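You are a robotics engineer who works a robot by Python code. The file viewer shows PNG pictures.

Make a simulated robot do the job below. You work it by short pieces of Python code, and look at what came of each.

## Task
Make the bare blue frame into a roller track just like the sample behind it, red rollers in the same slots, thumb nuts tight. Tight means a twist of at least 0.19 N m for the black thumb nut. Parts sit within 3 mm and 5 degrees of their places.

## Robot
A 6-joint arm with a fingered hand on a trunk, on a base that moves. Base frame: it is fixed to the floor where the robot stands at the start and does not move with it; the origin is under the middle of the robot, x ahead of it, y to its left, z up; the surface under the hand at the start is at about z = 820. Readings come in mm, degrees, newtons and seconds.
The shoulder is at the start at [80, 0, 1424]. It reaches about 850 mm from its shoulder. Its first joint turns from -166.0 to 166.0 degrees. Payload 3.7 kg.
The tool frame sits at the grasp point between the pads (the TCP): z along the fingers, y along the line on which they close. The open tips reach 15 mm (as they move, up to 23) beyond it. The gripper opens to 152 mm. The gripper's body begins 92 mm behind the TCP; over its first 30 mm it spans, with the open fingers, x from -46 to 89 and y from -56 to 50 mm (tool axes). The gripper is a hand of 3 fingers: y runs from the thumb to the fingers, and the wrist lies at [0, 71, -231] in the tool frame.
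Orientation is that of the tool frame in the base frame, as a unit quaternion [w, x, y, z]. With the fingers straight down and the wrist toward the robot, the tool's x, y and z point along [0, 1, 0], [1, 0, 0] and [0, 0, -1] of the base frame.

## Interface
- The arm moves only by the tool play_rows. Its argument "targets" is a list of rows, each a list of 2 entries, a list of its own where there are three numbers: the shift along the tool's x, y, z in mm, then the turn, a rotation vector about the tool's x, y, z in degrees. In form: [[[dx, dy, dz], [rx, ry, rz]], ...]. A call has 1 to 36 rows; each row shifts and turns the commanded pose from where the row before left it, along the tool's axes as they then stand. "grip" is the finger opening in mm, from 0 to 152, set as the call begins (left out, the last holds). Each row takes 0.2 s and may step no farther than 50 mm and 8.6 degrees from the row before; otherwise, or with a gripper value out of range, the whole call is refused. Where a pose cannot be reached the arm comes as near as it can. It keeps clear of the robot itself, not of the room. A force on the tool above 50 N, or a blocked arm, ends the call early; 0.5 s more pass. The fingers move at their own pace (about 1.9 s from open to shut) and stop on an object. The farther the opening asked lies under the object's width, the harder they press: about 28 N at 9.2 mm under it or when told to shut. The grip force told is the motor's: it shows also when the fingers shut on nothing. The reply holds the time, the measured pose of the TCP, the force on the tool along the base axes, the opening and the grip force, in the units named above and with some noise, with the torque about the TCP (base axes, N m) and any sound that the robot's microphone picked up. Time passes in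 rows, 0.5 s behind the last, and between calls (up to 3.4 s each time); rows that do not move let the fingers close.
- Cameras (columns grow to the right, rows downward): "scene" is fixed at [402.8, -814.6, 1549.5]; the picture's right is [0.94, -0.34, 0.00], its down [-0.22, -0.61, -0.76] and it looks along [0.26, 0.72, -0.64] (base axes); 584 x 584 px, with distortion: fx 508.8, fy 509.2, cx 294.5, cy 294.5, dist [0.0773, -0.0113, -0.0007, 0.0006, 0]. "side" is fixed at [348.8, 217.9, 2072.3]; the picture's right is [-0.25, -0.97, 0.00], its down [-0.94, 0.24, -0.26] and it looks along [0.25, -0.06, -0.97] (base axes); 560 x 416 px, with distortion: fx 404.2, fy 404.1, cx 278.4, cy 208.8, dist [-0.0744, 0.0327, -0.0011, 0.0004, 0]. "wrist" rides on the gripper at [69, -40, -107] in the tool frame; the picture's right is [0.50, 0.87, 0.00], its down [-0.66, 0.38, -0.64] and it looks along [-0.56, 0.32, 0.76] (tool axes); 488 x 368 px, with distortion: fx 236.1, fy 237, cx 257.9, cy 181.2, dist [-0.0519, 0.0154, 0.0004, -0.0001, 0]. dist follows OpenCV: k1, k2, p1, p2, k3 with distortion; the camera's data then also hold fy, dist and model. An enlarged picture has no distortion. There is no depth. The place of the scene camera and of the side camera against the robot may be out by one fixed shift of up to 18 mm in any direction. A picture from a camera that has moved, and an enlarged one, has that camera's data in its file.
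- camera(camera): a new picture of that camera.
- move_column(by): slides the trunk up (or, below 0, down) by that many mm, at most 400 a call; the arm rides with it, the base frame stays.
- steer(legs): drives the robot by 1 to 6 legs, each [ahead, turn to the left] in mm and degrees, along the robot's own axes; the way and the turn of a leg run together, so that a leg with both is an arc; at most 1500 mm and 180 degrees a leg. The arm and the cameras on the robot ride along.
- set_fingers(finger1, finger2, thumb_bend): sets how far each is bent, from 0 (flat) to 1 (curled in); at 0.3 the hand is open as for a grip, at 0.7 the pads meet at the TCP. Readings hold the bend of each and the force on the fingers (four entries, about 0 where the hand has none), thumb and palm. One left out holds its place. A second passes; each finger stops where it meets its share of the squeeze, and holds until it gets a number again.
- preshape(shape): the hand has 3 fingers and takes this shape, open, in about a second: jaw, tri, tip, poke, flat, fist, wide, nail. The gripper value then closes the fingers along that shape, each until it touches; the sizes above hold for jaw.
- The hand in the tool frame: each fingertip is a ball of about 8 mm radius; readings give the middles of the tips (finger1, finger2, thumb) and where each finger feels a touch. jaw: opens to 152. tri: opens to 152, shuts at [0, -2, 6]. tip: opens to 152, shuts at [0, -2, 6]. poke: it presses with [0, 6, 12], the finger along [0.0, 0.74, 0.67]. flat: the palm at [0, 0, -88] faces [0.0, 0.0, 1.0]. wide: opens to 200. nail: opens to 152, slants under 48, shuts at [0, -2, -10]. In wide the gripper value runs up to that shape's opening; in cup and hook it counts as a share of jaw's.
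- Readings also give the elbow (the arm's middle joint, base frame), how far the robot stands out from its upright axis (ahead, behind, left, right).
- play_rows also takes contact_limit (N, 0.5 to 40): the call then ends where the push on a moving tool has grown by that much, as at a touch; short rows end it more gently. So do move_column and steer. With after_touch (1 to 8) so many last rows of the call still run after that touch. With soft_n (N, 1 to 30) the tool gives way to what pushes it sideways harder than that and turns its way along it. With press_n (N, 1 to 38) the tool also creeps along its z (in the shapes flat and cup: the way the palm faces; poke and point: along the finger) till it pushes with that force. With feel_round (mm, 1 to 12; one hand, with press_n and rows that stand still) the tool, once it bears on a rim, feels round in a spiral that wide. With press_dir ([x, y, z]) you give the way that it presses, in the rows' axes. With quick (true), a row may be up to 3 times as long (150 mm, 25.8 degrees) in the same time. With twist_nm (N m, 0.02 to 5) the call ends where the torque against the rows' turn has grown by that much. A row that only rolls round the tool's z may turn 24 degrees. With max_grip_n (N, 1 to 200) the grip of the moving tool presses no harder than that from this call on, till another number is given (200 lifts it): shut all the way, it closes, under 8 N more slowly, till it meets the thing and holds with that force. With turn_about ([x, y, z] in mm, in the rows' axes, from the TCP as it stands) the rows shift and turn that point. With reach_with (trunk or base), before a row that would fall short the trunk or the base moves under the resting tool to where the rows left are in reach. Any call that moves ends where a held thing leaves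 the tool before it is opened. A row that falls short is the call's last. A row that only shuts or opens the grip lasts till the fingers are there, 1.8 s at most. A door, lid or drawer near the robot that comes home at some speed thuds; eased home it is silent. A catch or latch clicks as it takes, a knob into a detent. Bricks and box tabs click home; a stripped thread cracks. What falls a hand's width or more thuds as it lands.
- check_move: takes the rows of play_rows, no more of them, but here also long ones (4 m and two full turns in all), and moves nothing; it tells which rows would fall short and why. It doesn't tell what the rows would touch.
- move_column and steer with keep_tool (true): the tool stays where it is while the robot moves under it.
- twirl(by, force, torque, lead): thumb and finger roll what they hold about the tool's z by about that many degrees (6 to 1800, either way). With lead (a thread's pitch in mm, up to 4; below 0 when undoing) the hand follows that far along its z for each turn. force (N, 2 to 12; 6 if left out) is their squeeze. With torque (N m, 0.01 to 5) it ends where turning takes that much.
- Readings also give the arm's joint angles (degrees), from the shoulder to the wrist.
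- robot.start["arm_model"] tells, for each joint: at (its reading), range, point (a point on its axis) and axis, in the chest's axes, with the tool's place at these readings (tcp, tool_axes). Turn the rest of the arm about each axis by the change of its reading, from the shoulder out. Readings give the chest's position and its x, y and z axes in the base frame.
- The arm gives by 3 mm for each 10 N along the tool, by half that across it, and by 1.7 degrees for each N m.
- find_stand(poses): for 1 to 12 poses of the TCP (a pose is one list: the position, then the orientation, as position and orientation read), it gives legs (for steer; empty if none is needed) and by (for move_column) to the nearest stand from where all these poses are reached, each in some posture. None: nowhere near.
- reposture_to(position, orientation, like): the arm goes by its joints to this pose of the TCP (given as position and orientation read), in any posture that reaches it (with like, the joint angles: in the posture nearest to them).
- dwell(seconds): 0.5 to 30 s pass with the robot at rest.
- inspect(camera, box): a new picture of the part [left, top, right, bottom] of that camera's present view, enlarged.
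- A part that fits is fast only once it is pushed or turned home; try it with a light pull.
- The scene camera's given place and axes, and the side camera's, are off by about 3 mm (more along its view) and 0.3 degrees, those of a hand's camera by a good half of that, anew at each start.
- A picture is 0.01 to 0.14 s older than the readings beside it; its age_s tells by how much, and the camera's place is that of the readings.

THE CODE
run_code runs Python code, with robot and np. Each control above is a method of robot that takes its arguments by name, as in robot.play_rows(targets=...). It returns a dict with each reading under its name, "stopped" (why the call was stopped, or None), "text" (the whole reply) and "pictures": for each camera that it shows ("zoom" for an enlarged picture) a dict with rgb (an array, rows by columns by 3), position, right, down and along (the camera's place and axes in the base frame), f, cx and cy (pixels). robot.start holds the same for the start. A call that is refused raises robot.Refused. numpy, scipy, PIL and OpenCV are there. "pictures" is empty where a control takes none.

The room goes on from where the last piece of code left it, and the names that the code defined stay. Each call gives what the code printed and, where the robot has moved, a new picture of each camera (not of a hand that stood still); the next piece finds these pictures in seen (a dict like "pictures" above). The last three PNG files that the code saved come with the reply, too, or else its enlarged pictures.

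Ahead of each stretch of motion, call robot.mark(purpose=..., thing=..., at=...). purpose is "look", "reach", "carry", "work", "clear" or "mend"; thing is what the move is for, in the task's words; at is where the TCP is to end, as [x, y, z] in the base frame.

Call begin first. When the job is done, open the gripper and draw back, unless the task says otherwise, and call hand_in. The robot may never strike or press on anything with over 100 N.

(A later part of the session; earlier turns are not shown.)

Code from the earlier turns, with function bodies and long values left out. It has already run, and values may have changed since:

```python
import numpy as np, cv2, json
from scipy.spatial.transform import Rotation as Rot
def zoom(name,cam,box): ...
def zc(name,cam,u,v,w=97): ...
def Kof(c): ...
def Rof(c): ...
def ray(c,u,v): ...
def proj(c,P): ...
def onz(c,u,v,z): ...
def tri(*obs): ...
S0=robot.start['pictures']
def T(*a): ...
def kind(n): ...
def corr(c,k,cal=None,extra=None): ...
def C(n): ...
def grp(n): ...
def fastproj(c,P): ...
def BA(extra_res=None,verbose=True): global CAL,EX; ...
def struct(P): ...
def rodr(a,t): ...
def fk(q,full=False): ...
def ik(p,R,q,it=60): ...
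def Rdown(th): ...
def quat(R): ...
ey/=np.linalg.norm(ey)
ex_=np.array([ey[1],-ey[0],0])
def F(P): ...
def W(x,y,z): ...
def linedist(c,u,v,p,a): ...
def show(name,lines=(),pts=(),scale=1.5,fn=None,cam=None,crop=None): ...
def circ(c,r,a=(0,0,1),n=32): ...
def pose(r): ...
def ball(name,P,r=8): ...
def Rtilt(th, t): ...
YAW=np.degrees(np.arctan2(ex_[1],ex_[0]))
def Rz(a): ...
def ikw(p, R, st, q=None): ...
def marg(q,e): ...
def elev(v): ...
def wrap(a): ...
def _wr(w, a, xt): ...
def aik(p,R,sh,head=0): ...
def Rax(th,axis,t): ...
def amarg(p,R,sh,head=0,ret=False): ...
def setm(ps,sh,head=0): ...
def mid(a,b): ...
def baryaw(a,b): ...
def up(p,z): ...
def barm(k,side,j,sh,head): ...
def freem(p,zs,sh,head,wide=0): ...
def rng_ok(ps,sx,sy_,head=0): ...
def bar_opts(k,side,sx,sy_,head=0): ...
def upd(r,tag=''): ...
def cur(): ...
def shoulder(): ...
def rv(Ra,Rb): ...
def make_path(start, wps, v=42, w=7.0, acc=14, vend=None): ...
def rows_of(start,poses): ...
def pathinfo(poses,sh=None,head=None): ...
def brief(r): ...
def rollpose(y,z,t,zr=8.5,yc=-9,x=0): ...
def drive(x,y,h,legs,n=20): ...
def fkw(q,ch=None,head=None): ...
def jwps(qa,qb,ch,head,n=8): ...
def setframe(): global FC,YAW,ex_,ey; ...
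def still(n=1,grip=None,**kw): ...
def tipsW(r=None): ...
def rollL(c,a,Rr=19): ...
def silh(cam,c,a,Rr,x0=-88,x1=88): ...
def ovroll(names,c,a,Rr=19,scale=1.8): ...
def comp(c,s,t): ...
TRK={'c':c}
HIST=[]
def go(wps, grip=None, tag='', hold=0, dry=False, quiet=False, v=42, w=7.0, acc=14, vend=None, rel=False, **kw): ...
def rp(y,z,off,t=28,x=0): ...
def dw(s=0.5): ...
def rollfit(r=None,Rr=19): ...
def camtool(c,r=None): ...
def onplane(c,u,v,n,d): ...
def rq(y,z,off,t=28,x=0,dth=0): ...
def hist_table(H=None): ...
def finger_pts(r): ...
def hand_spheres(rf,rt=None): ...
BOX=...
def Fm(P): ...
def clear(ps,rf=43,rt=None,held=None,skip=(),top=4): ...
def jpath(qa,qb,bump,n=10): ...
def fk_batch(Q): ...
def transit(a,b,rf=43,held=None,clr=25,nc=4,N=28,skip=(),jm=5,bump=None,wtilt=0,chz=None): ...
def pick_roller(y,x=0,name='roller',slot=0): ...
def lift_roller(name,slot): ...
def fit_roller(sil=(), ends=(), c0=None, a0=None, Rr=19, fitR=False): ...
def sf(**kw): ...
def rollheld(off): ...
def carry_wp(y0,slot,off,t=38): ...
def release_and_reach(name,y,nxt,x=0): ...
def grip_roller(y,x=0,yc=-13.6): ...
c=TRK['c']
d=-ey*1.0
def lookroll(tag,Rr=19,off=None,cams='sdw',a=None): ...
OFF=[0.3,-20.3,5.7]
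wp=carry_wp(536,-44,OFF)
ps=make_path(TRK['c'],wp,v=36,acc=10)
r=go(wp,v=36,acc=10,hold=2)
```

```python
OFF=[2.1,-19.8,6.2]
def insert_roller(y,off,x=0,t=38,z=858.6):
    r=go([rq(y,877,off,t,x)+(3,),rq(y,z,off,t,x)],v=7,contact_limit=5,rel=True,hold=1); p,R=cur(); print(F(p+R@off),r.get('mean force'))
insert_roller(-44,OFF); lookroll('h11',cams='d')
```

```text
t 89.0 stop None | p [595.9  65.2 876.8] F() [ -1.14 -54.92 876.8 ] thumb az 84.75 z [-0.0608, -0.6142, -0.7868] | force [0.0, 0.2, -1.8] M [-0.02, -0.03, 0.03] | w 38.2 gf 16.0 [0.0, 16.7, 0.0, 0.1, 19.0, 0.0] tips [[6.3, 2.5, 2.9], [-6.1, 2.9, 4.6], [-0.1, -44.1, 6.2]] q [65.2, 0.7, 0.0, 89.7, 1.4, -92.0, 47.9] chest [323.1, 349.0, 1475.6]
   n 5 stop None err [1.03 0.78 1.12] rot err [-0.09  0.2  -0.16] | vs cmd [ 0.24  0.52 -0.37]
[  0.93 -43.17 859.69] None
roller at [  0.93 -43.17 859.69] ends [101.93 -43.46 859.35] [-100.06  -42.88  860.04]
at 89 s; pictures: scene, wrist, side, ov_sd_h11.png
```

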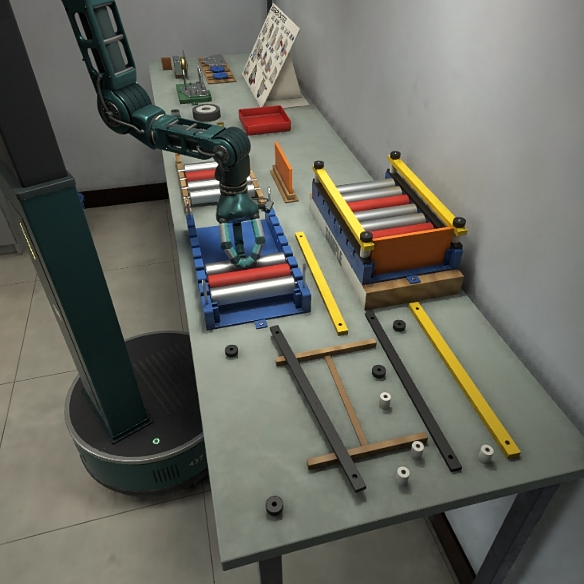

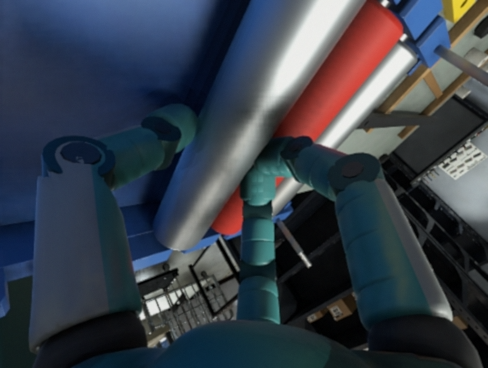

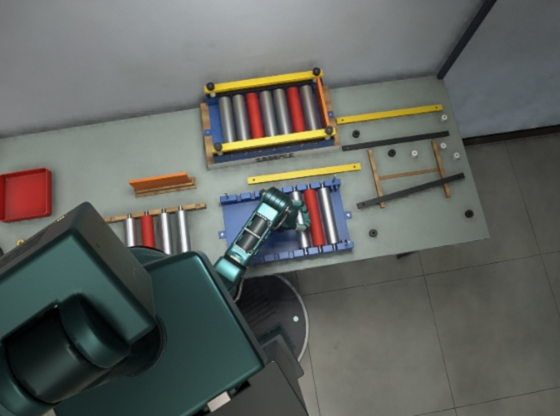

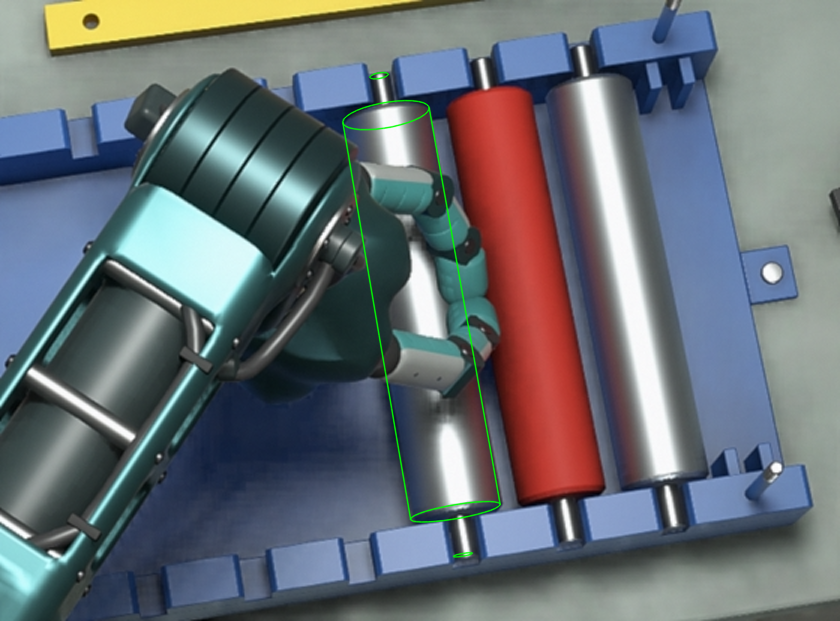

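```python
_go_rows=rows_of
def go(wps,grip=None,tag='',hold=0,pre=0,dry=False,quiet=False,v=42,w=7.0,acc=14,vend=None,rel=False,**kw):
    start=TRK['c']
    if rel:
        m=cur(); k=1.0 if rel is True else rel; dp=(start[0]-m[0])*k; dR=Rot.from_rotvec(k*Rot.from_matrix(start[1]@m[1].T).as_rotvec()).as_matrix()
        want=wps[-1][:2]; wps=[(np.array(a[0])+dp,dR@a[1])+tuple(a[2:]) for a in wps]
    else: want=wps[-1][:2]
    ps=make_path(start,wps,v=v,w=w,acc=acc,vend=vend); Z0=[[[0,0,0],[0,0,0]]]; rows=Z0*pre+rows_of(start,ps)+Z0*hold
    if dry:
        print(pathinfo(ps)); print(robot.check_move(targets=rows)['text']); return ps
    assert len(rows)<=36,len(rows)
    sh,hd=shoulder(); mg=min(amarg(p,R,sh,hd) for p,R in ps)
    if mg<0: print('WARN margin',pathinfo(ps))
    if grip is not None: kw['grip']=float(grip)
    r=upd(robot.play_rows(targets=rows,**kw),tag); p,R=pose(r)
    if r['stopped'] or 'press_n' in kw or 'soft_n' in kw: TRK['c']=(p,R)
    else: TRK['c']=ps[-1]; HIST.append(([start]+ps,(p,R),sh,hd,r))
    if not quiet: brief(r)
    print('   n',len(rows),'stop',r['stopped'],'err',p-want[0],'rot err',np.degrees(Rot.from_matrix(R@want[1].T).as_rotvec()),'| vs cmd',p-ps[-1][0])
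    return r
def reach_wp(y,op,x=0):
    c=TRK['c']; g=rq(y,847,op,29,x); w0=(c[0]+c[1]@[0,-1,-22],c[1]); w9=(g[0]-g[1][:,2]*50,g[1])
    return g,[w0+(10,),(up(w0[0]+ey*30,925),rq(0,0,op,36)[1],30),(up(w9[0]-ey*25,930),g[1],25),w9+(15,),(g[0]-g[1][:,2]*24,g[1])]
OPJ=[0,-9.5,5.5]
g,wp=reach_wp(481.0,OPJ); ps=make_path(TRK['c'],wp); BOX['rack']=([-110,240,820],[110,500,867]); print(pathinfo(ps),clear(ps[2:-3],48))
robot.mark(purpose='reach',thing='next steel roller',at=g[0].round().tolist())
r=go(wp,grip=80,pre=1,hold=1); zoom('w9_a','wrist',[100,0,420,241]); ovroll(['w9_a'],W(0,481,847),ex_,19,scale=1.5)
```

```text
n=17 margin 10.4 at row 3 q=[  50.   -8.    0.  110.    4. -105.   64.] maxstep 10 [('rack', (20.7, 5, 35)), ('studD', (40.9, 4, 19)), ('studC', (42.4, 4, 7)), ('table', (61.7, 0, 35))]
t 93.6 stop None | p [643.7 606.1 876.1] F() [ -2.94 488.09 876.1 ] thumb az 84.52 z [-0.0444, -0.4843, -0.8738] | force [-0.1, 0.2, -0.4] M [0.02, -0.03, 0.0] | w 80.4 gf 0.0 [0.0, 0.0, 0.1, 0.0, 0.0, 0.0] tips [[41.7, 24.3, 5.5], [-42.2, 23.6, 6.1], [-0.4, -47.8, 6.2]] q [-30.9, 14.1, 0.0, 74.4, 6.4, -79.7, 143.4] chest [322.9, 348.9, 1475.6]
   n 19 stop None err [-2.82  1.36 -1.31] rot err [-0.11 -0.09 -0.18] | vs cmd [-2.82  1.36 -1.31]
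at 94 s; pictures: scene, wrist, side, ov_w9_a.png
```

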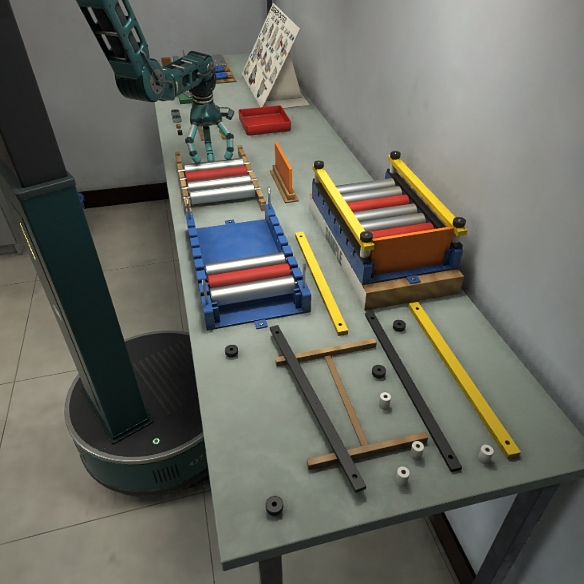

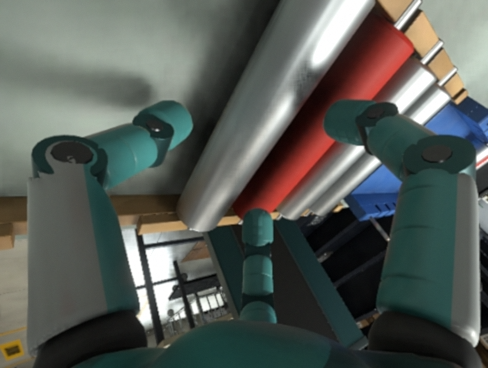

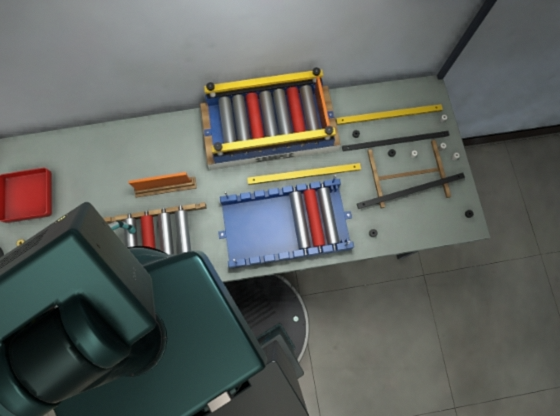

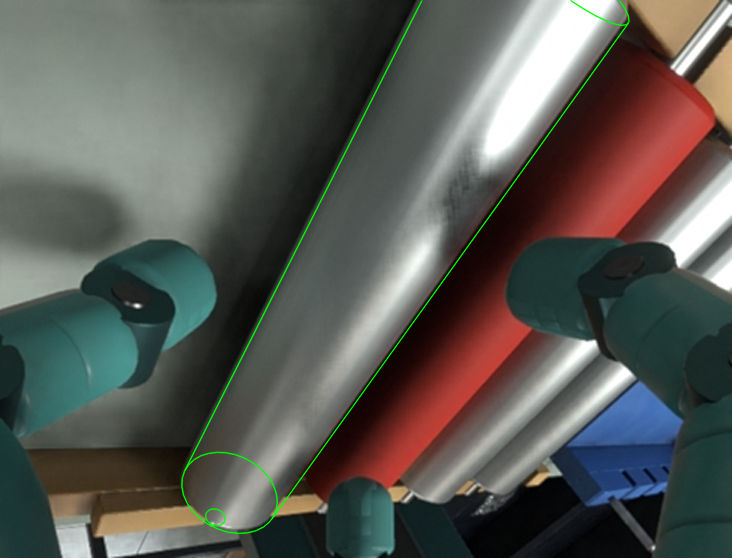

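```python
def grip_jaw(y,x=0):
    g=rq(y,847,OPJ,29,x)
    r=go([g],grip=68,v=8,contact_limit=5,rel=0.7,hold=1); p,R=cur(); it=R.T@(W(x,y,847)-p); print('   roller in tool',it)
    if it[2]>8.3 or abs(it[1]-OPJ[1])>2.6: print('CHECK'); return None
    r=still(5,grip=0,max_grip_n=18); print('   ',r.get('touch'))
    for i in range(4):
        if r['finger_force']>16: break
        r=dw(0.6)
    return it
it=grip_jaw(481.3)
```

```text
t 95.0 stop None | p [644.9 595.2 856.3] F() [ -0.75 477.34 856.3 ] thumb az 84.52 z [-0.0444, -0.4843, -0.8738] | force [-0.7, -0.1, -1.1] M [0.0, 0.01, -0.03] | w 67.2 gf 0.1 [0.1, 0.0, 0.0, 0.0, 0.0, 0.1] tips [[37.0, 21.3, 7.2], [-36.8, 20.6, 5.8], [-0.3, -42.1, 5.7]] q [-29.6, 13.1, 0.0, 71.6, 6.7, -76.0, 141.6] chest [322.8, 348.9, 1476.4]
   n 5 stop None err [-0.59  1.75 -0.12] rot err [-0.11 -0.09 -0.18] | vs cmd [-2.57  2.7  -1.03]
   roller in tool [ 0.72 -7.98  6.2 ]
t 97.2 stop None | p [644.6 593.5 854.8] F() [ -0.89 475.62 854.8 ] thumb az 84.97 z [-0.0468, -0.486, -0.8727] | force [-2.4, -4.3, 1.7] M [0.0, 0.12, 0.06] | w 46.3 gf 18.0 [5.3, 10.1, 0.1, 0.1, 11.5, 0.0] tips [[22.7, 13.2, 5.5], [-22.4, 13.1, 6.6], [0.1, -35.6, 6.0]] q [-29.6, 13.0, 0.0, 71.6, 6.8, -76.3, 141.4] chest [322.5, 347.7, 1475.5]
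    [[22.8, 7.1, 5.1], [-22.1, 6.7, 6.8], [-0.5, -30.3, 6.1]]
at 97 s; pictures: scene, wrist, side
```

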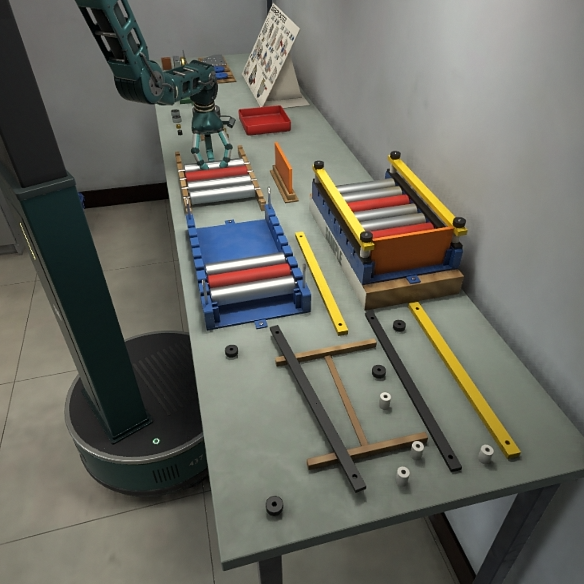

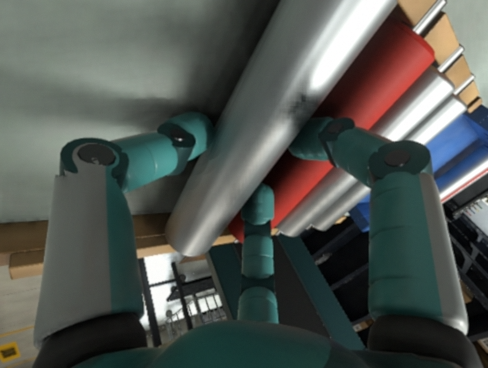

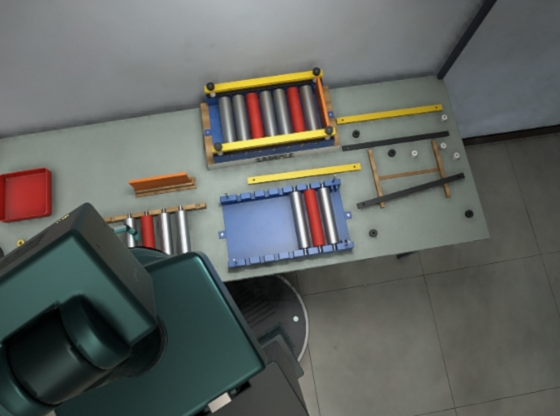

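```python
def lift_roller(name,slot,dy=-3.5,dx=0):
    robot.mark(purpose='carry',thing=name,at=rq(slot,858,[0,-14,6],38)[0].round().tolist())
    c=TRK['c']; d=ey*dy+ex_*dx
    r=go([(c[0]+d*.8+[0,0,4],c[1],2,5),(c[0]+d+[0,0,27],c[1])],v=10,hold=1); print('   ',r.get('touch'),rollfit(),r.get('mean force'))
lift_roller('steel roller',0)
OFF=[0.7,*rollfit()]; lookroll('h12',cams='sw')
```

```text
t 98.6 stop None | p [645.2 591.9 883.6] F() [ -0.15 474.09 883.6 ] thumb az 84.68 z [-0.0458, -0.4842, -0.8737] | force [-0.2, 0.3, -1.9] M [-0.01, -0.01, -0.02] | w 45.9 gf 18.1 [8.2, 14.1, 0.0, 0.0, 23.3, 0.0] tips [[16.3, 9.4, 1.1], [-15.8, 8.8, 4.3], [-0.3, -38.8, 6.3]] q [-29.2, 11.8, 0.0, 79.4, 6.7, -82.6, 141.8] chest [323.5, 348.9, 1475.4]
   n 5 stop None err [-1.95  2.89 -0.73] rot err [-0.17 -0.02 -0.22] | vs cmd [-1.95  2.89 -0.73]
    [[16.4, 2.9, 3.2], [-15.9, 3.6, 4.0], [0.6, -33.8, 5.8]] [-14.85   4.5 ] None
roller at [  0.57 484.87 872.44] ends [101.57 484.7  872.38] [-100.43  485.04  872.51]
at 99 s; pictures: scene, wrist, side, ov_sc_h12.png, ov_wh12_a.png
```

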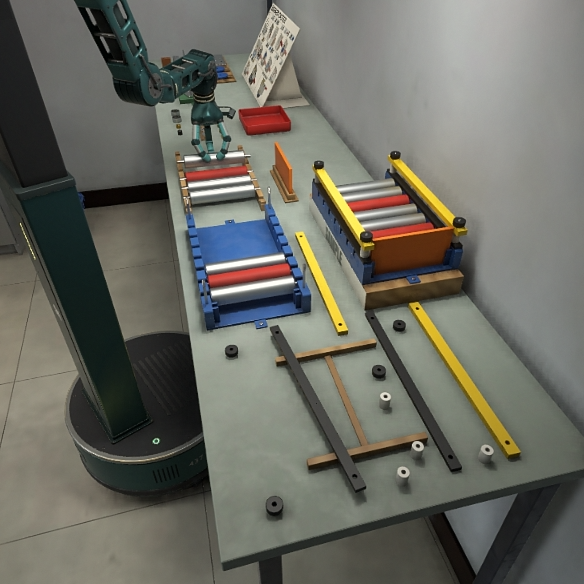

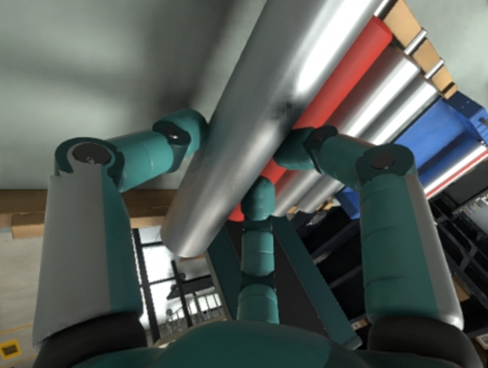

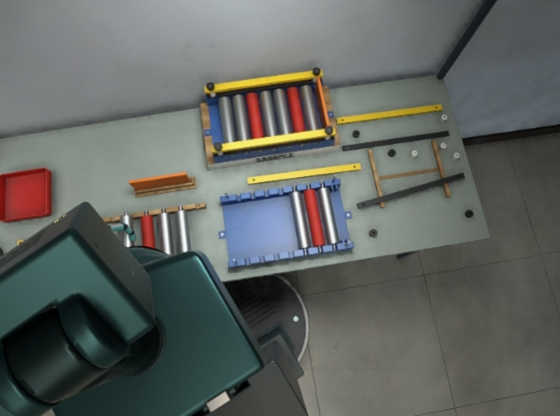

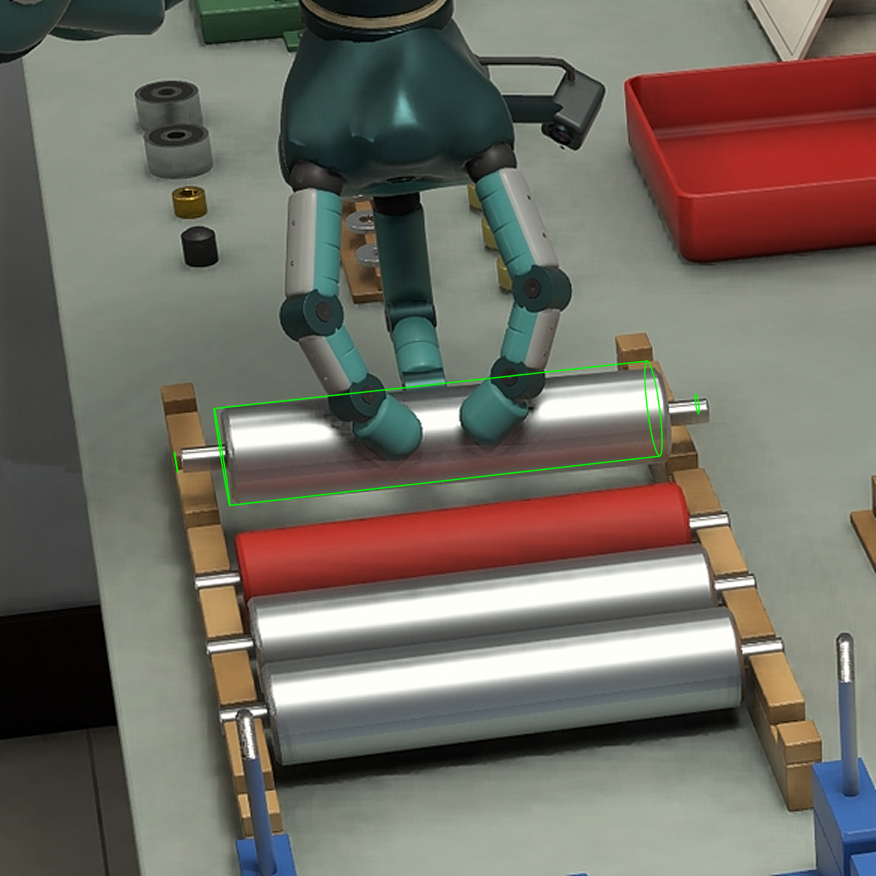

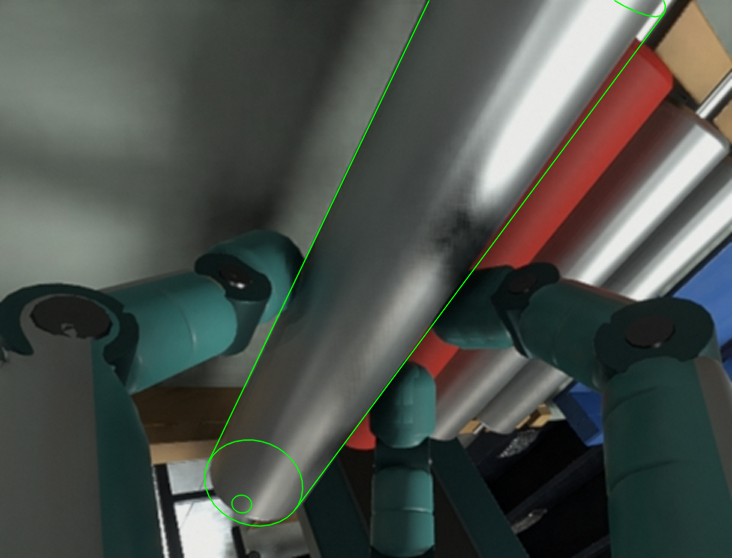

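```python
OFF=[5.0,-14.5,5.2]
TRK['c']=(cur()[0]+[0,0.5,0.8],TRK['c'][1])
wp=carry_wp(484,0,OFF); ps=make_path(TRK['c'],wp,v=36,acc=10); print(pathinfo(ps),clear(ps,18,39,rollheld(OFF),skip=('rack',)))
r=go(wp,v=36,acc=10,hold=1); print(r.get('touch'),rollfit())
lookroll('h13',cams='sd')
```

```text
n=19 margin 4.1 at row 11 q=[  27.  -12.    0.  123.    6. -111.   88.] maxstep 8 [('wallN', (6.3, 18, 41)), ('wallF', (6.3, 18, 45)), ('studC', (14.7, 11, 49)), ('studD', (14.7, 11, 46))]
t 103.1 stop None | p [596.  110.9 895.6] F() [ -5.22  -9.4  895.6 ] thumb az 84.76 z [-0.0607, -0.6122, -0.7884] | force [0.0, -0.5, -2.1] M [0.01, 0.03, -0.01] | w 45.6 gf 18.0 [7.7, 14.7, 0.0, 0.0, 23.8, 0.0] tips [[16.3, 9.4, 1.1], [-15.0, 9.4, 3.8], [-0.2, -38.6, 6.3]] q [58.4, -4.5, 0.0, 99.6, 1.5, -96.4, 54.9] chest [323.7, 348.0, 1475.0]
   n 20 stop None err [-0.32 -1.15 -1.42] rot err [ 0.05  0.2  -0.16] | vs cmd [-0.32 -1.15 -1.42]
[[15.9, 3.7, 3.2], [-15.0, 3.4, 4.9], [0.3, -34.2, 5.5]] [-14.6    4.38]
roller at [ -0.24  -1.18 882.56] ends [100.76  -1.46 882.21] [-101.24   -0.89  882.92]
at 103 s; pictures: scene, wrist, side, ov_sc_h13.png, ov_sd_h13.png
```

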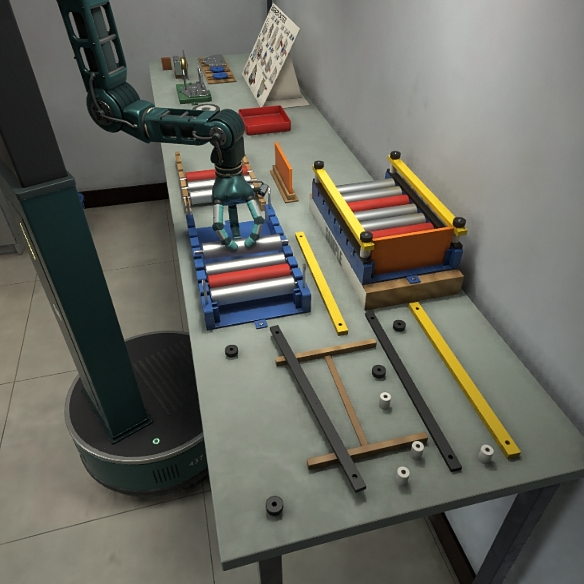

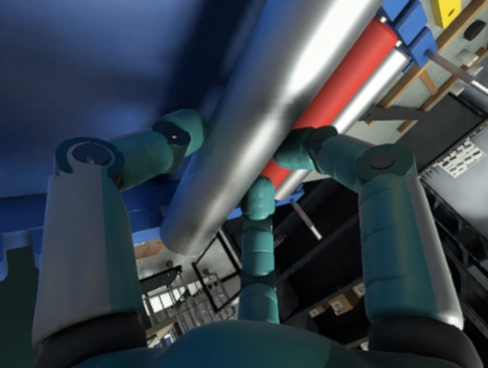

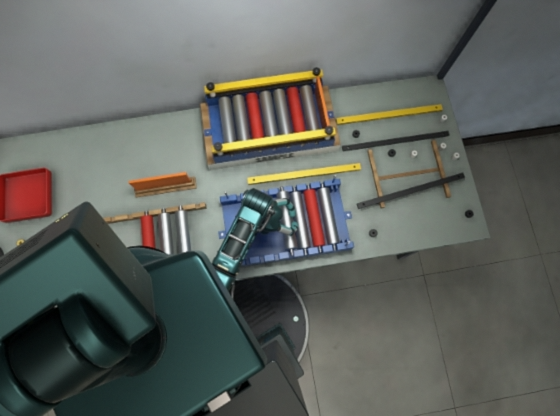

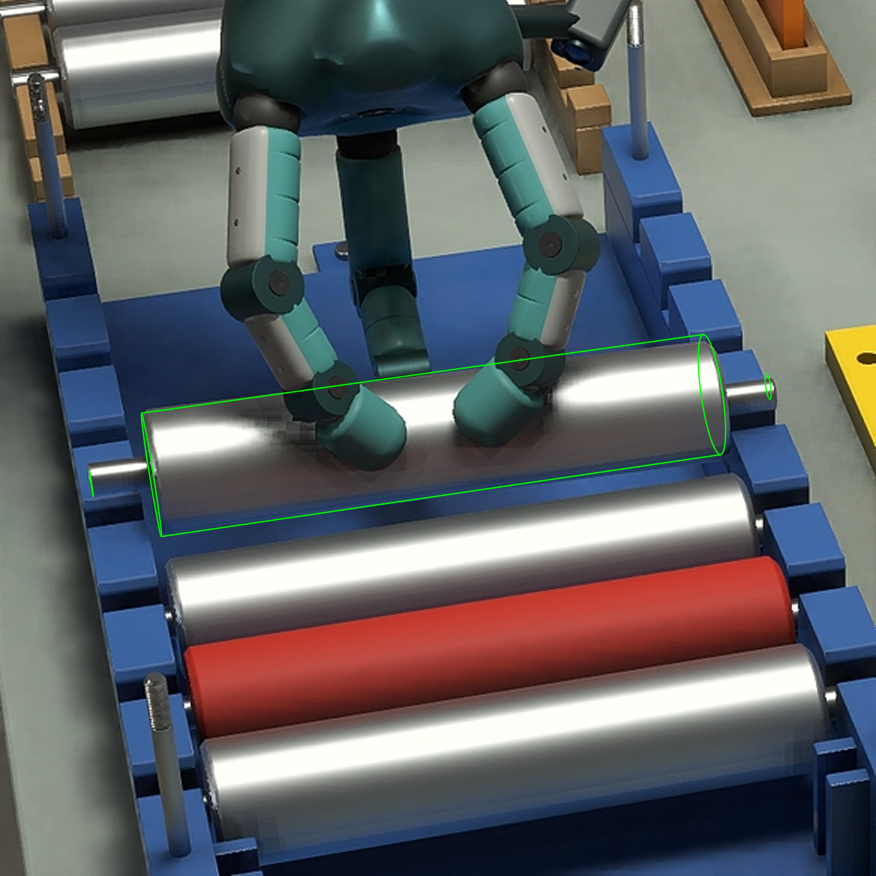

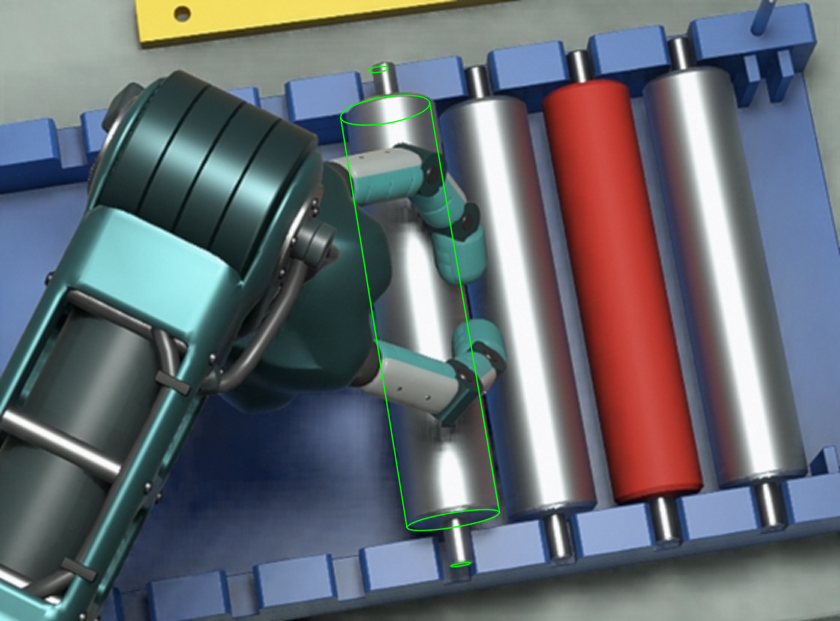

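```python
def ends_fit(tag,sc_near,sc_far,sd_near,sd_far,k=1/1.5):
    n=tri((C('sc_'+tag),sc_near[0]*k,sc_near[1]*k),(C('sd_'+tag),sd_near[0]*k,sd_near[1]*k)); f=tri((C('sc_'+tag),sc_far[0]*k,sc_far[1]*k),(C('sd_'+tag),sd_far[0]*k,sd_far[1]*k))
    print('near',F(n[0]),n[1],'far',F(f[0]),f[1]); p,R=cur(); a=f[0]-n[0]; a/=np.linalg.norm(a); return R.T@((n[0]+f[0])/2-p),R.T@a
def rqa(y,z,off,at,t=38,x=0):
    R=Rax(YAW+90,ex_,-t); a=R@at; v=np.cross(a,ex_); R=Rot.from_rotvec(v).as_matrix()@R; return W(x,y,z)-R@np.array(off),R
OFF,AX=ends_fit('h13',(90,478),(773,390),(459,564),(385,66)); print(OFF,AX)
def insert_roller(y,off,ax=np.array([1.,0,0]),x=0,t=38,z=858.2):
    r=go([rqa(y,878,off,ax,t,x)+(3,),rqa(y,z,off,ax,t,x)],v=7,contact_limit=5,rel=True,hold=1); p,R=cur(); c=p+R@off; print(F(c+R@ax*101),F(c-R@ax*101))
insert_roller(0,OFF,AX); lookroll('h14',cams='d',a=AX)
```

```text
near [-106.61   -0.42  884.38] [0.16, 0.16] far [106.87  -4.72 882.5 ] [0.2, 0.2]
[  5.37 -12.86   5.36] [1.   0.01 0.01]
t 104.5 stop None | p [597.4 112.4 870.8] F() [ -3.96  -7.78 870.8 ] thumb az 85.60 z [-0.0399, -0.6171, -0.7858] | force [-0.8, -1.6, -1.6] M [-0.06, -0.11, -0.13] | w 45.8 gf 17.8 [10.5, 13.1, 0.0, 0.1, 23.3, 0.1] tips [[14.6, 8.2, 0.8], [-14.1, 7.8, 3.3], [-0.2, -38.6, 6.3]] q [58.3, -5.0, 0.0, 94.8, 1.6, -90.5, 53.6] chest [323.6, 347.8, 1475.0]
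   n 5 stop None err [ 1.28 -0.97  0.48] rot err [-0.2  -0.02  0.12] | vs cmd [ 0.96 -2.12 -0.94]
[102.35  -0.67 858.73] [-99.65  -1.09 858.6 ]
roller at [  1.35  -0.88 858.66] ends [102.35  -0.67 858.73] [-99.65  -1.09 858.6 ]
at 104 s; pictures: scene, wrist, side, ov_sd_h14.png
```

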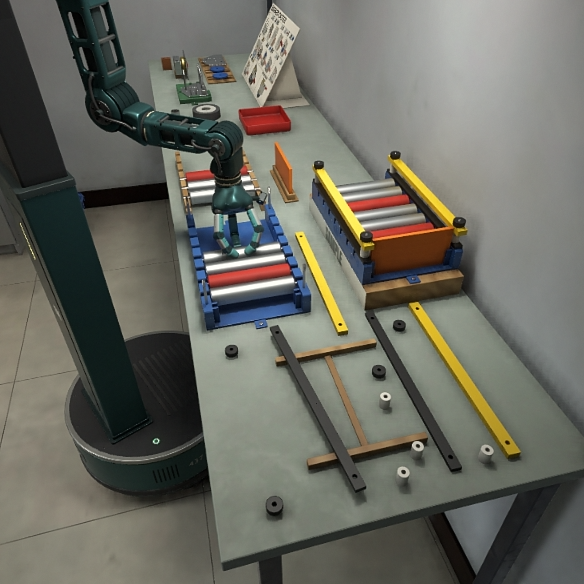

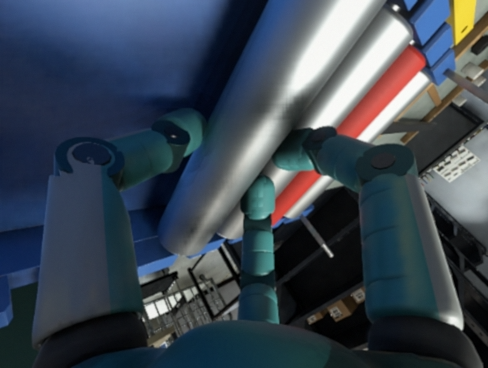

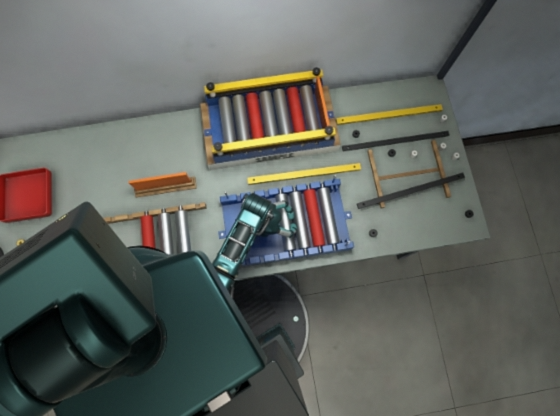

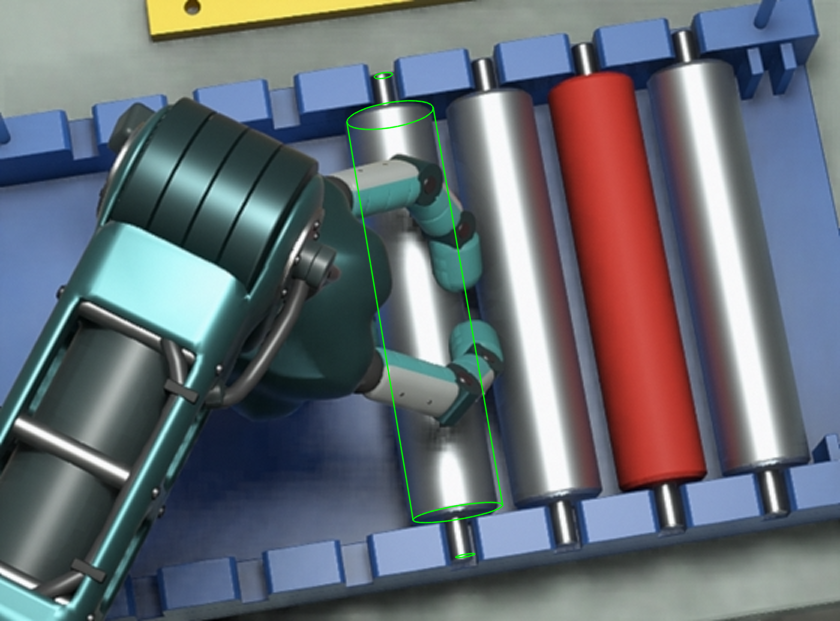

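```python
OPJ=[0,-8.3,5.5]
g,wp=reach_wp(426.8,OPJ); ps=make_path(TRK['c'],wp); BOX['rack']=([-110,240,820],[110,446,867]); print(pathinfo(ps),clear(ps[2:-3],48))
robot.mark(purpose='reach',thing='second red roller',at=g[0].round().tolist())
r=go(wp,grip=76,pre=1,hold=1); zoom('w9_a','wrist',[100,0,420,241]); ovroll(['w9_a'],W(0,426.8,847),ex_,19,scale=1.5)
```

```text
n=15 margin 11.2 at row 3 q=[  41.  -11.    0.  114.    5. -104.   73.] maxstep 10 [('rack', (20.6, 4, 35)), ('studD', (38.8, 3, 19)), ('studC', (45.2, 3, 7)), ('table', (59.8, 0, 35))]
t 109.8 stop None | p [639.9 551.5 878.5] F() [ -1.73 433.37 878.5 ] thumb az 84.84 z [-0.0472, -0.4842, -0.8737] | force [0.2, 0.1, 0.2] M [0.02, 0.01, 0.01] | w 75.6 gf 0.0 [0.0, 0.0, 0.0, 0.0, 0.0, 0.0] tips [[39.7, 22.7, 6.6], [-40.2, 23.2, 5.8], [-0.2, -46.1, 6.2]] q [-25.3, 6.4, 0.0, 85.5, 7.4, -83.9, 138.0] chest [323.6, 348.3, 1475.0]
   n 17 stop None err [-1.77 -0.31  1.67] rot err [-0.09  0.18 -0.02] | vs cmd [-1.77 -0.31  1.67]
at 110 s; pictures: scene, wrist, side, ov_w9_a.png
```

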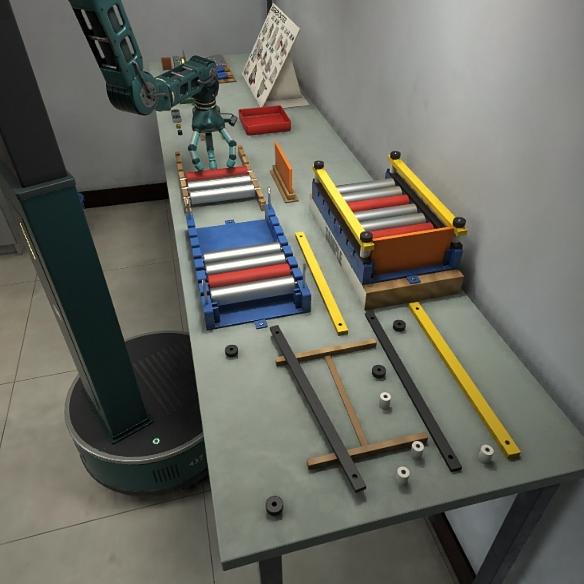

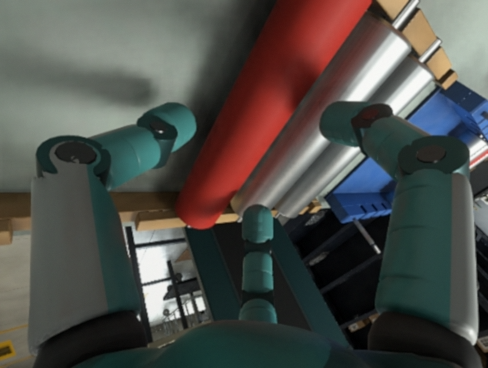

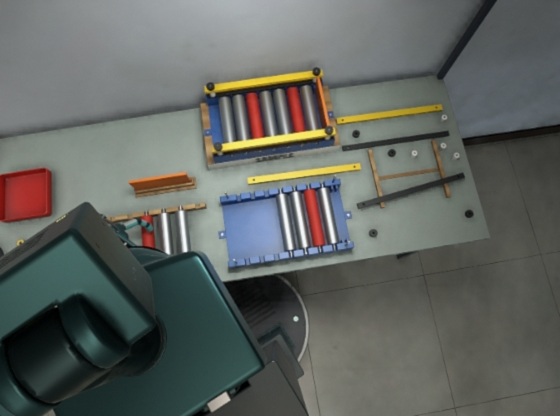

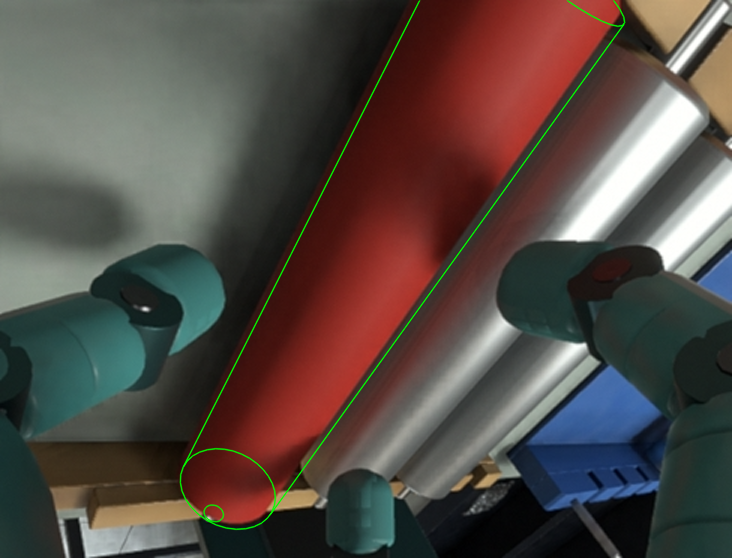

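```python
it=grip_jaw(428.0)
```

```text
t 111.2 stop None | p [643.2 540.4 854. ] F() [  2.57 422.62 854.  ] thumb az 84.88 z [-0.0491, -0.4824, -0.8746] | force [0.4, 0.5, 2.1] M [0.1, 0.01, -0.02] | w 66.8 gf 0.0 [0.0, 0.0, 0.0, 0.1, 2.4, 0.0] tips [[36.4, 20.4, 6.7], [-36.0, 21.0, 6.1], [0.1, -42.5, 6.5]] q [-23.2, 6.0, 0.0, 80.9, 7.9, -79.1, 135.3] chest [323.3, 348.4, 1475.1]
   n 5 stop None err [ 2.48 -1.02 -1.83] rot err [ 0.02  0.29 -0.05] | vs cmd [ 1.24 -1.24 -0.66]
   roller in tool [-2.53 -8.11  3.53]
t 113.2 stop None | p [644.1 538.7 854.1] F() [  3.62 421.01 854.1 ] thumb az 84.81 z [-0.0453, -0.4843, -0.8737] | force [3.0, -2.5, 2.9] M [-0.05, -0.07, -0.04] | w 48.6 gf 0.0 [4.1, 0.0, 0.0, 0.0, 0.8, 0.0] tips [[25.7, 15.3, 7.8], [-30.8, 17.0, 5.7], [0.0, -37.0, 6.7]] q [-23.2, 6.0, 0.0, 80.8, 7.6, -79.0, 135.3] chest [323.7, 347.6, 1475.0]
    [[24.9, 9.1, 6.4], None, [0.0, -28.8, 5.8]]
t 113.8 stop None | p [644.1 538.4 854.4] F() [  3.64 420.71 854.4 ] thumb az 84.55 z [-0.0463, -0.4842, -0.8738] | force [2.4, -3.6, 3.4] M [-0.1, -0.08, -0.07] | w 46.6 gf 0.0 [5.3, 0.0, 0.1, 0.0, 1.1, 0.0] tips [[24.8, 13.9, 9.0], [-30.8, 17.0, 5.7], [0.0, -37.0, 6.7]] q [-23.2, 6.0, 0.0, 80.9, 7.6, -79.1, 135.3] chest [323.7, 347.5, 1475.0]
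   touch [[24.3, 7.6, 7.8], None, [-0.3, -29.2, 5.3]] bend [0.59, 0.56, 0.56] mean [1.69, -2.85, 2.67]
t 114.5 stop None | p [643.9 538.1 855.1] F() [  3.47 420.39 855.1 ] thumb az 84.65 z [-0.0439, -0.486, -0.8728] | force [3.9, -4.5, 5.0] M [-0.02, -0.11, -0.07] | w 45.2 gf 0.1 [6.4, 0.1, 0.0, 0.1, 1.2, 0.1] tips [[23.1, 12.8, 9.3], [-30.8, 17.0, 5.7], [0.0, -37.0, 6.7]] q [-23.2, 6.0, 0.0, 81.0, 7.5, -79.1, 135.4] chest [323.0, 348.3, 1476.1]
   touch [[23.1, 8.6, 8.6], None, [0.1, -29.4, 6.2]] bend [0.59, 0.56, 0.55] mean [2.69, -4.12, 3.8]
t 115.0 stop None | p [643.9 537.8 855.3] F() [  3.5  420.09 855.3 ] thumb az 84.39 z [-0.0449, -0.4859, -0.8729] | force [2.8, -4.4, 4.2] M [-0.05, -0.08, -0.07] | w 42.8 gf 0.1 [7.5, 0.1, 0.0, 0.1, 1.8, 0.0] tips [[22.1, 12.9, 10.8], [-30.8, 17.0, 5.7], [0.0, -37.0, 6.7]] q [-23.2, 6.0, 0.0, 81.0, 7.4, -79.1, 135.4] chest [323.0, 348.1, 1476.1]
   touch [[22.0, 7.1, 10.0], None, [0.4, -30.2, 7.3]] bend [0.59, 0.56, 0.55] mean [3.57, -4.93, 4.01]
t 115.7 stop None | p [644.8 537.4 855.6] F() [  4.43 419.78 855.6 ] thumb az 84.39 z [-0.0449, -0.4859, -0.8729] | force [4.6, -7.4, 3.2] M [-0.01, -0.04, -0.12] | w 39.3 gf 18.2 [13.3, 0.2, 0.0, 0.0, 6.7, 0.0] tips [[19.4, 11.8, 12.6], [-25.8, 15.4, 5.1], [-0.1, -37.1, 6.6]] q [-23.2, 5.9, 0.0, 81.0, 7.4, -79.1, 135.4] chest [323.2, 347.8, 1476.1]
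   touch [[19.6, 6.9, 10.4], None, [0.1, -30.6, 7.7]] bend [0.6, 0.59, 0.55] mean [3.82, -5.57, 4.6]
at 116 s; pictures: scene, wrist, side
```

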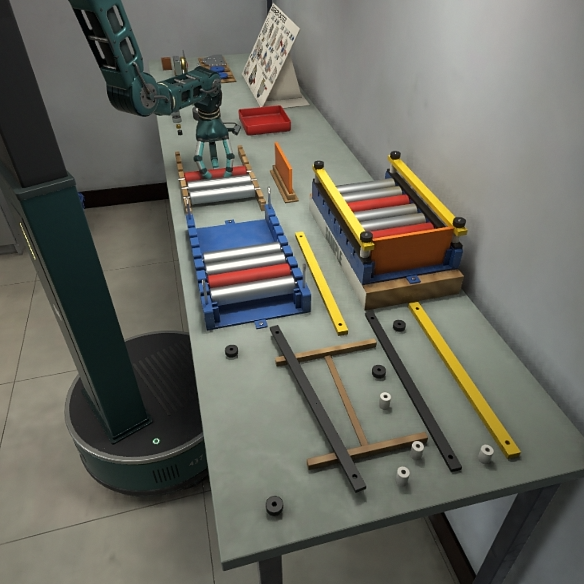

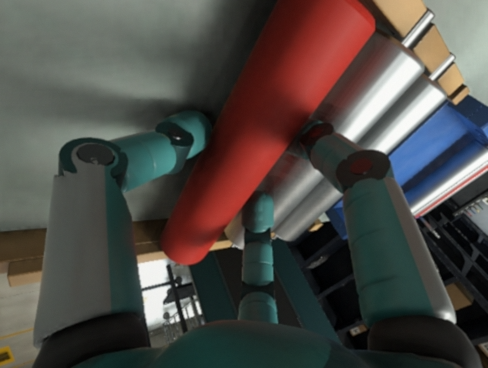

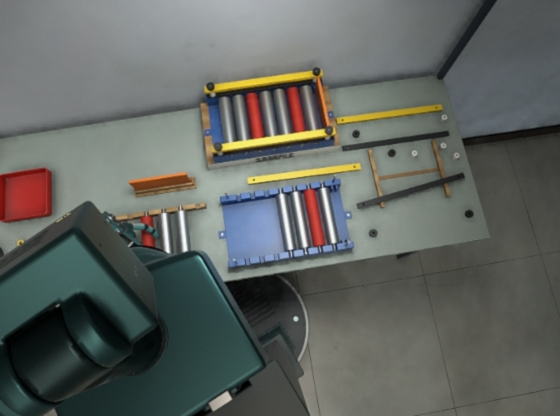

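```python
robot.mark(purpose='mend',thing='second red roller',at=cur()[0].round().tolist())
r=sf(finger1=0.58,finger2=0.58,thumb_bend=0.53)
zoom('w9_a','wrist',[100,0,420,241]); zc('sc_k','scene',215,172,97); ovroll(['w9_a','sc_k'],W(-2,429,847),ex_,18.6,scale=1.5)
p,R=cur(); print(R.T@(W(-2,429,847)-p))
```

```text
t 117.0 stop None | p [642.9 538.9 853.3] F() [  2.4 421.1 853.3] thumb az 84.81 z [-0.0452, -0.4826, -0.8747] | force [-0.2, -1.2, 1.4] M [-0.02, -0.03, -0.03] | w 43.7 gf 0.6 [0.9, 1.0, 0.0, 0.0, 0.1, 0.0] tips [[27.3, 16.0, 12.6], [-29.1, 16.8, 6.2], [-0.2, -36.3, 7.4]] q [-23.3, 5.9, 0.0, 80.8, 7.8, -79.0, 135.3] chest [322.0, 347.7, 1475.5]
   touch [[28.2, 9.6, 8.5], [-29.3, 9.2, 5.2], None] bend [0.56, 0.57, 0.57]
[-4.39 -9.97  1.68]
at 117 s; pictures: scene, wrist, side, ov_w9_a.png, ov_sc_k.png
```

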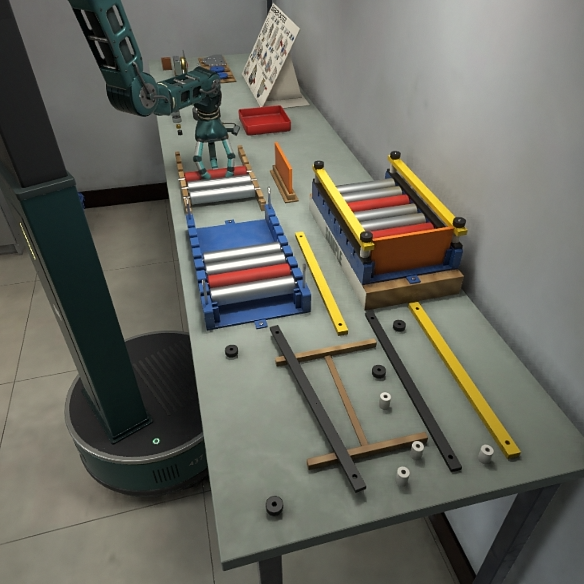

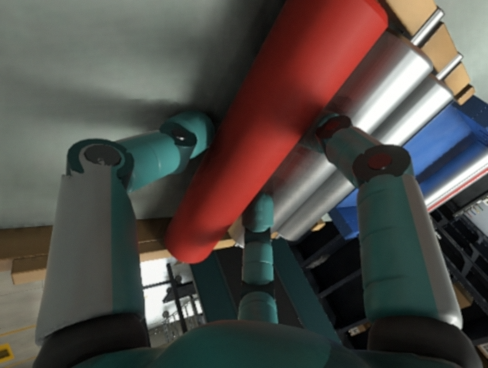

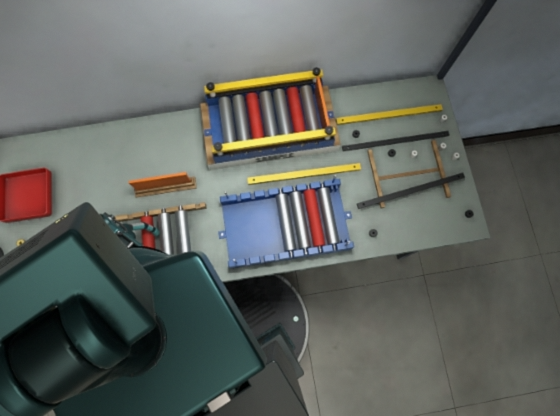

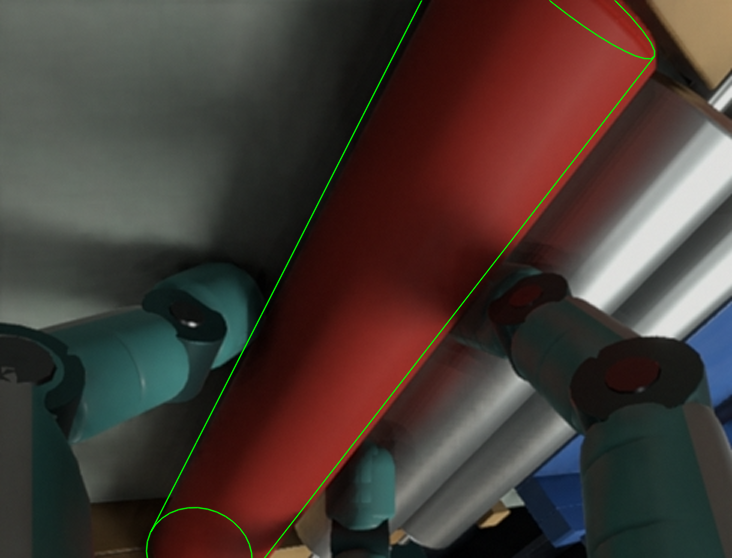

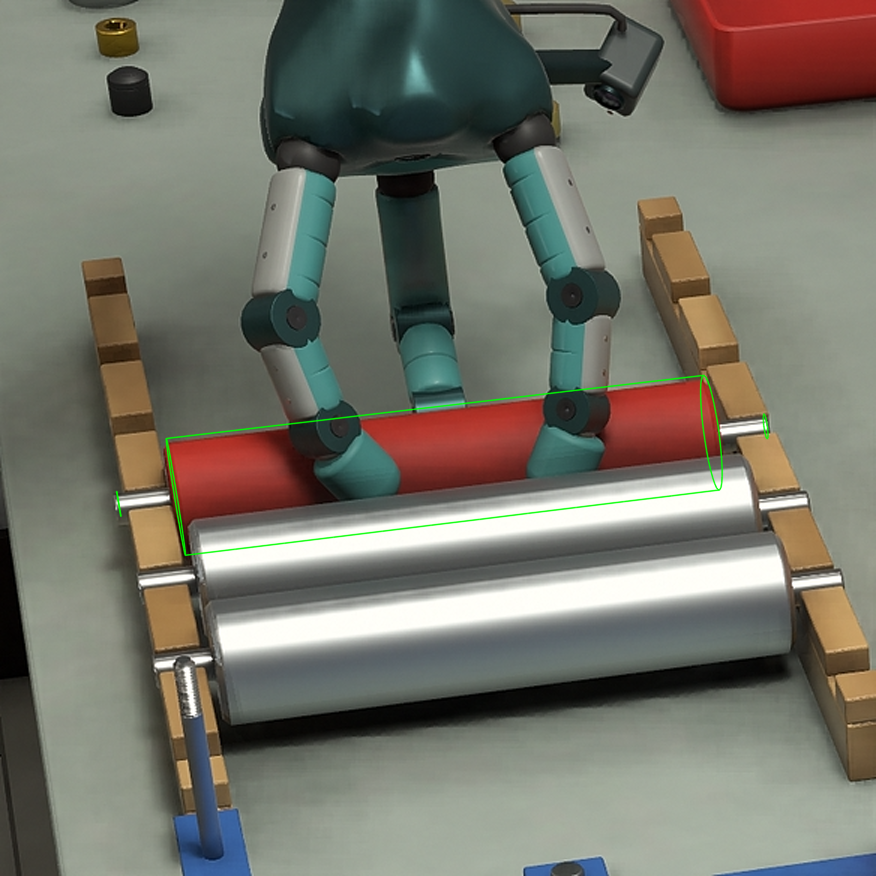

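```python
g=rq(428.6,847,[0,-12.5,5.8],29,-2)
r=go([g],v=4,rel=True,hold=2); p,R=cur(); print(R.T@(W(-2,428.6,847)-p),r.get('touch'),r['bend'])
```

```text
t 118.1 stop stopped in row 4: the held thing left the tool; the commanded pose is now the measured one | p [640.1 539.3 859.6] F() [ -0.42 421.24 859.6 ] thumb az 84.87 z [-0.0492, -0.4841, -0.8736] | force [-0.2, 0.0, 0.2] M [0.02, 0.01, 0.0] | w 52.2 gf 0.1 [0.0, 0.0, 0.1, 0.0, 0.0, 0.1] tips [[30.3, 17.6, 11.5], [-29.1, 16.8, 6.2], [0.3, -41.2, 7.1]] q [-23.7, 5.3, 0.0, 82.5, 7.7, -80.0, 135.8] chest [323.0, 349.6, 1475.5]
   n 4 stop stopped in row 4: the held thing left the tool; the commanded pose is now the measured one err [1.64 0.61 1.47] rot err [-0.09  0.3  -0.04] | vs cmd [ 2.59 -2.12  0.11]
[ -1.52 -12.56   7.43] None [0.54, 0.57, 0.53]
at 118 s; pictures: scene, wrist, side
```

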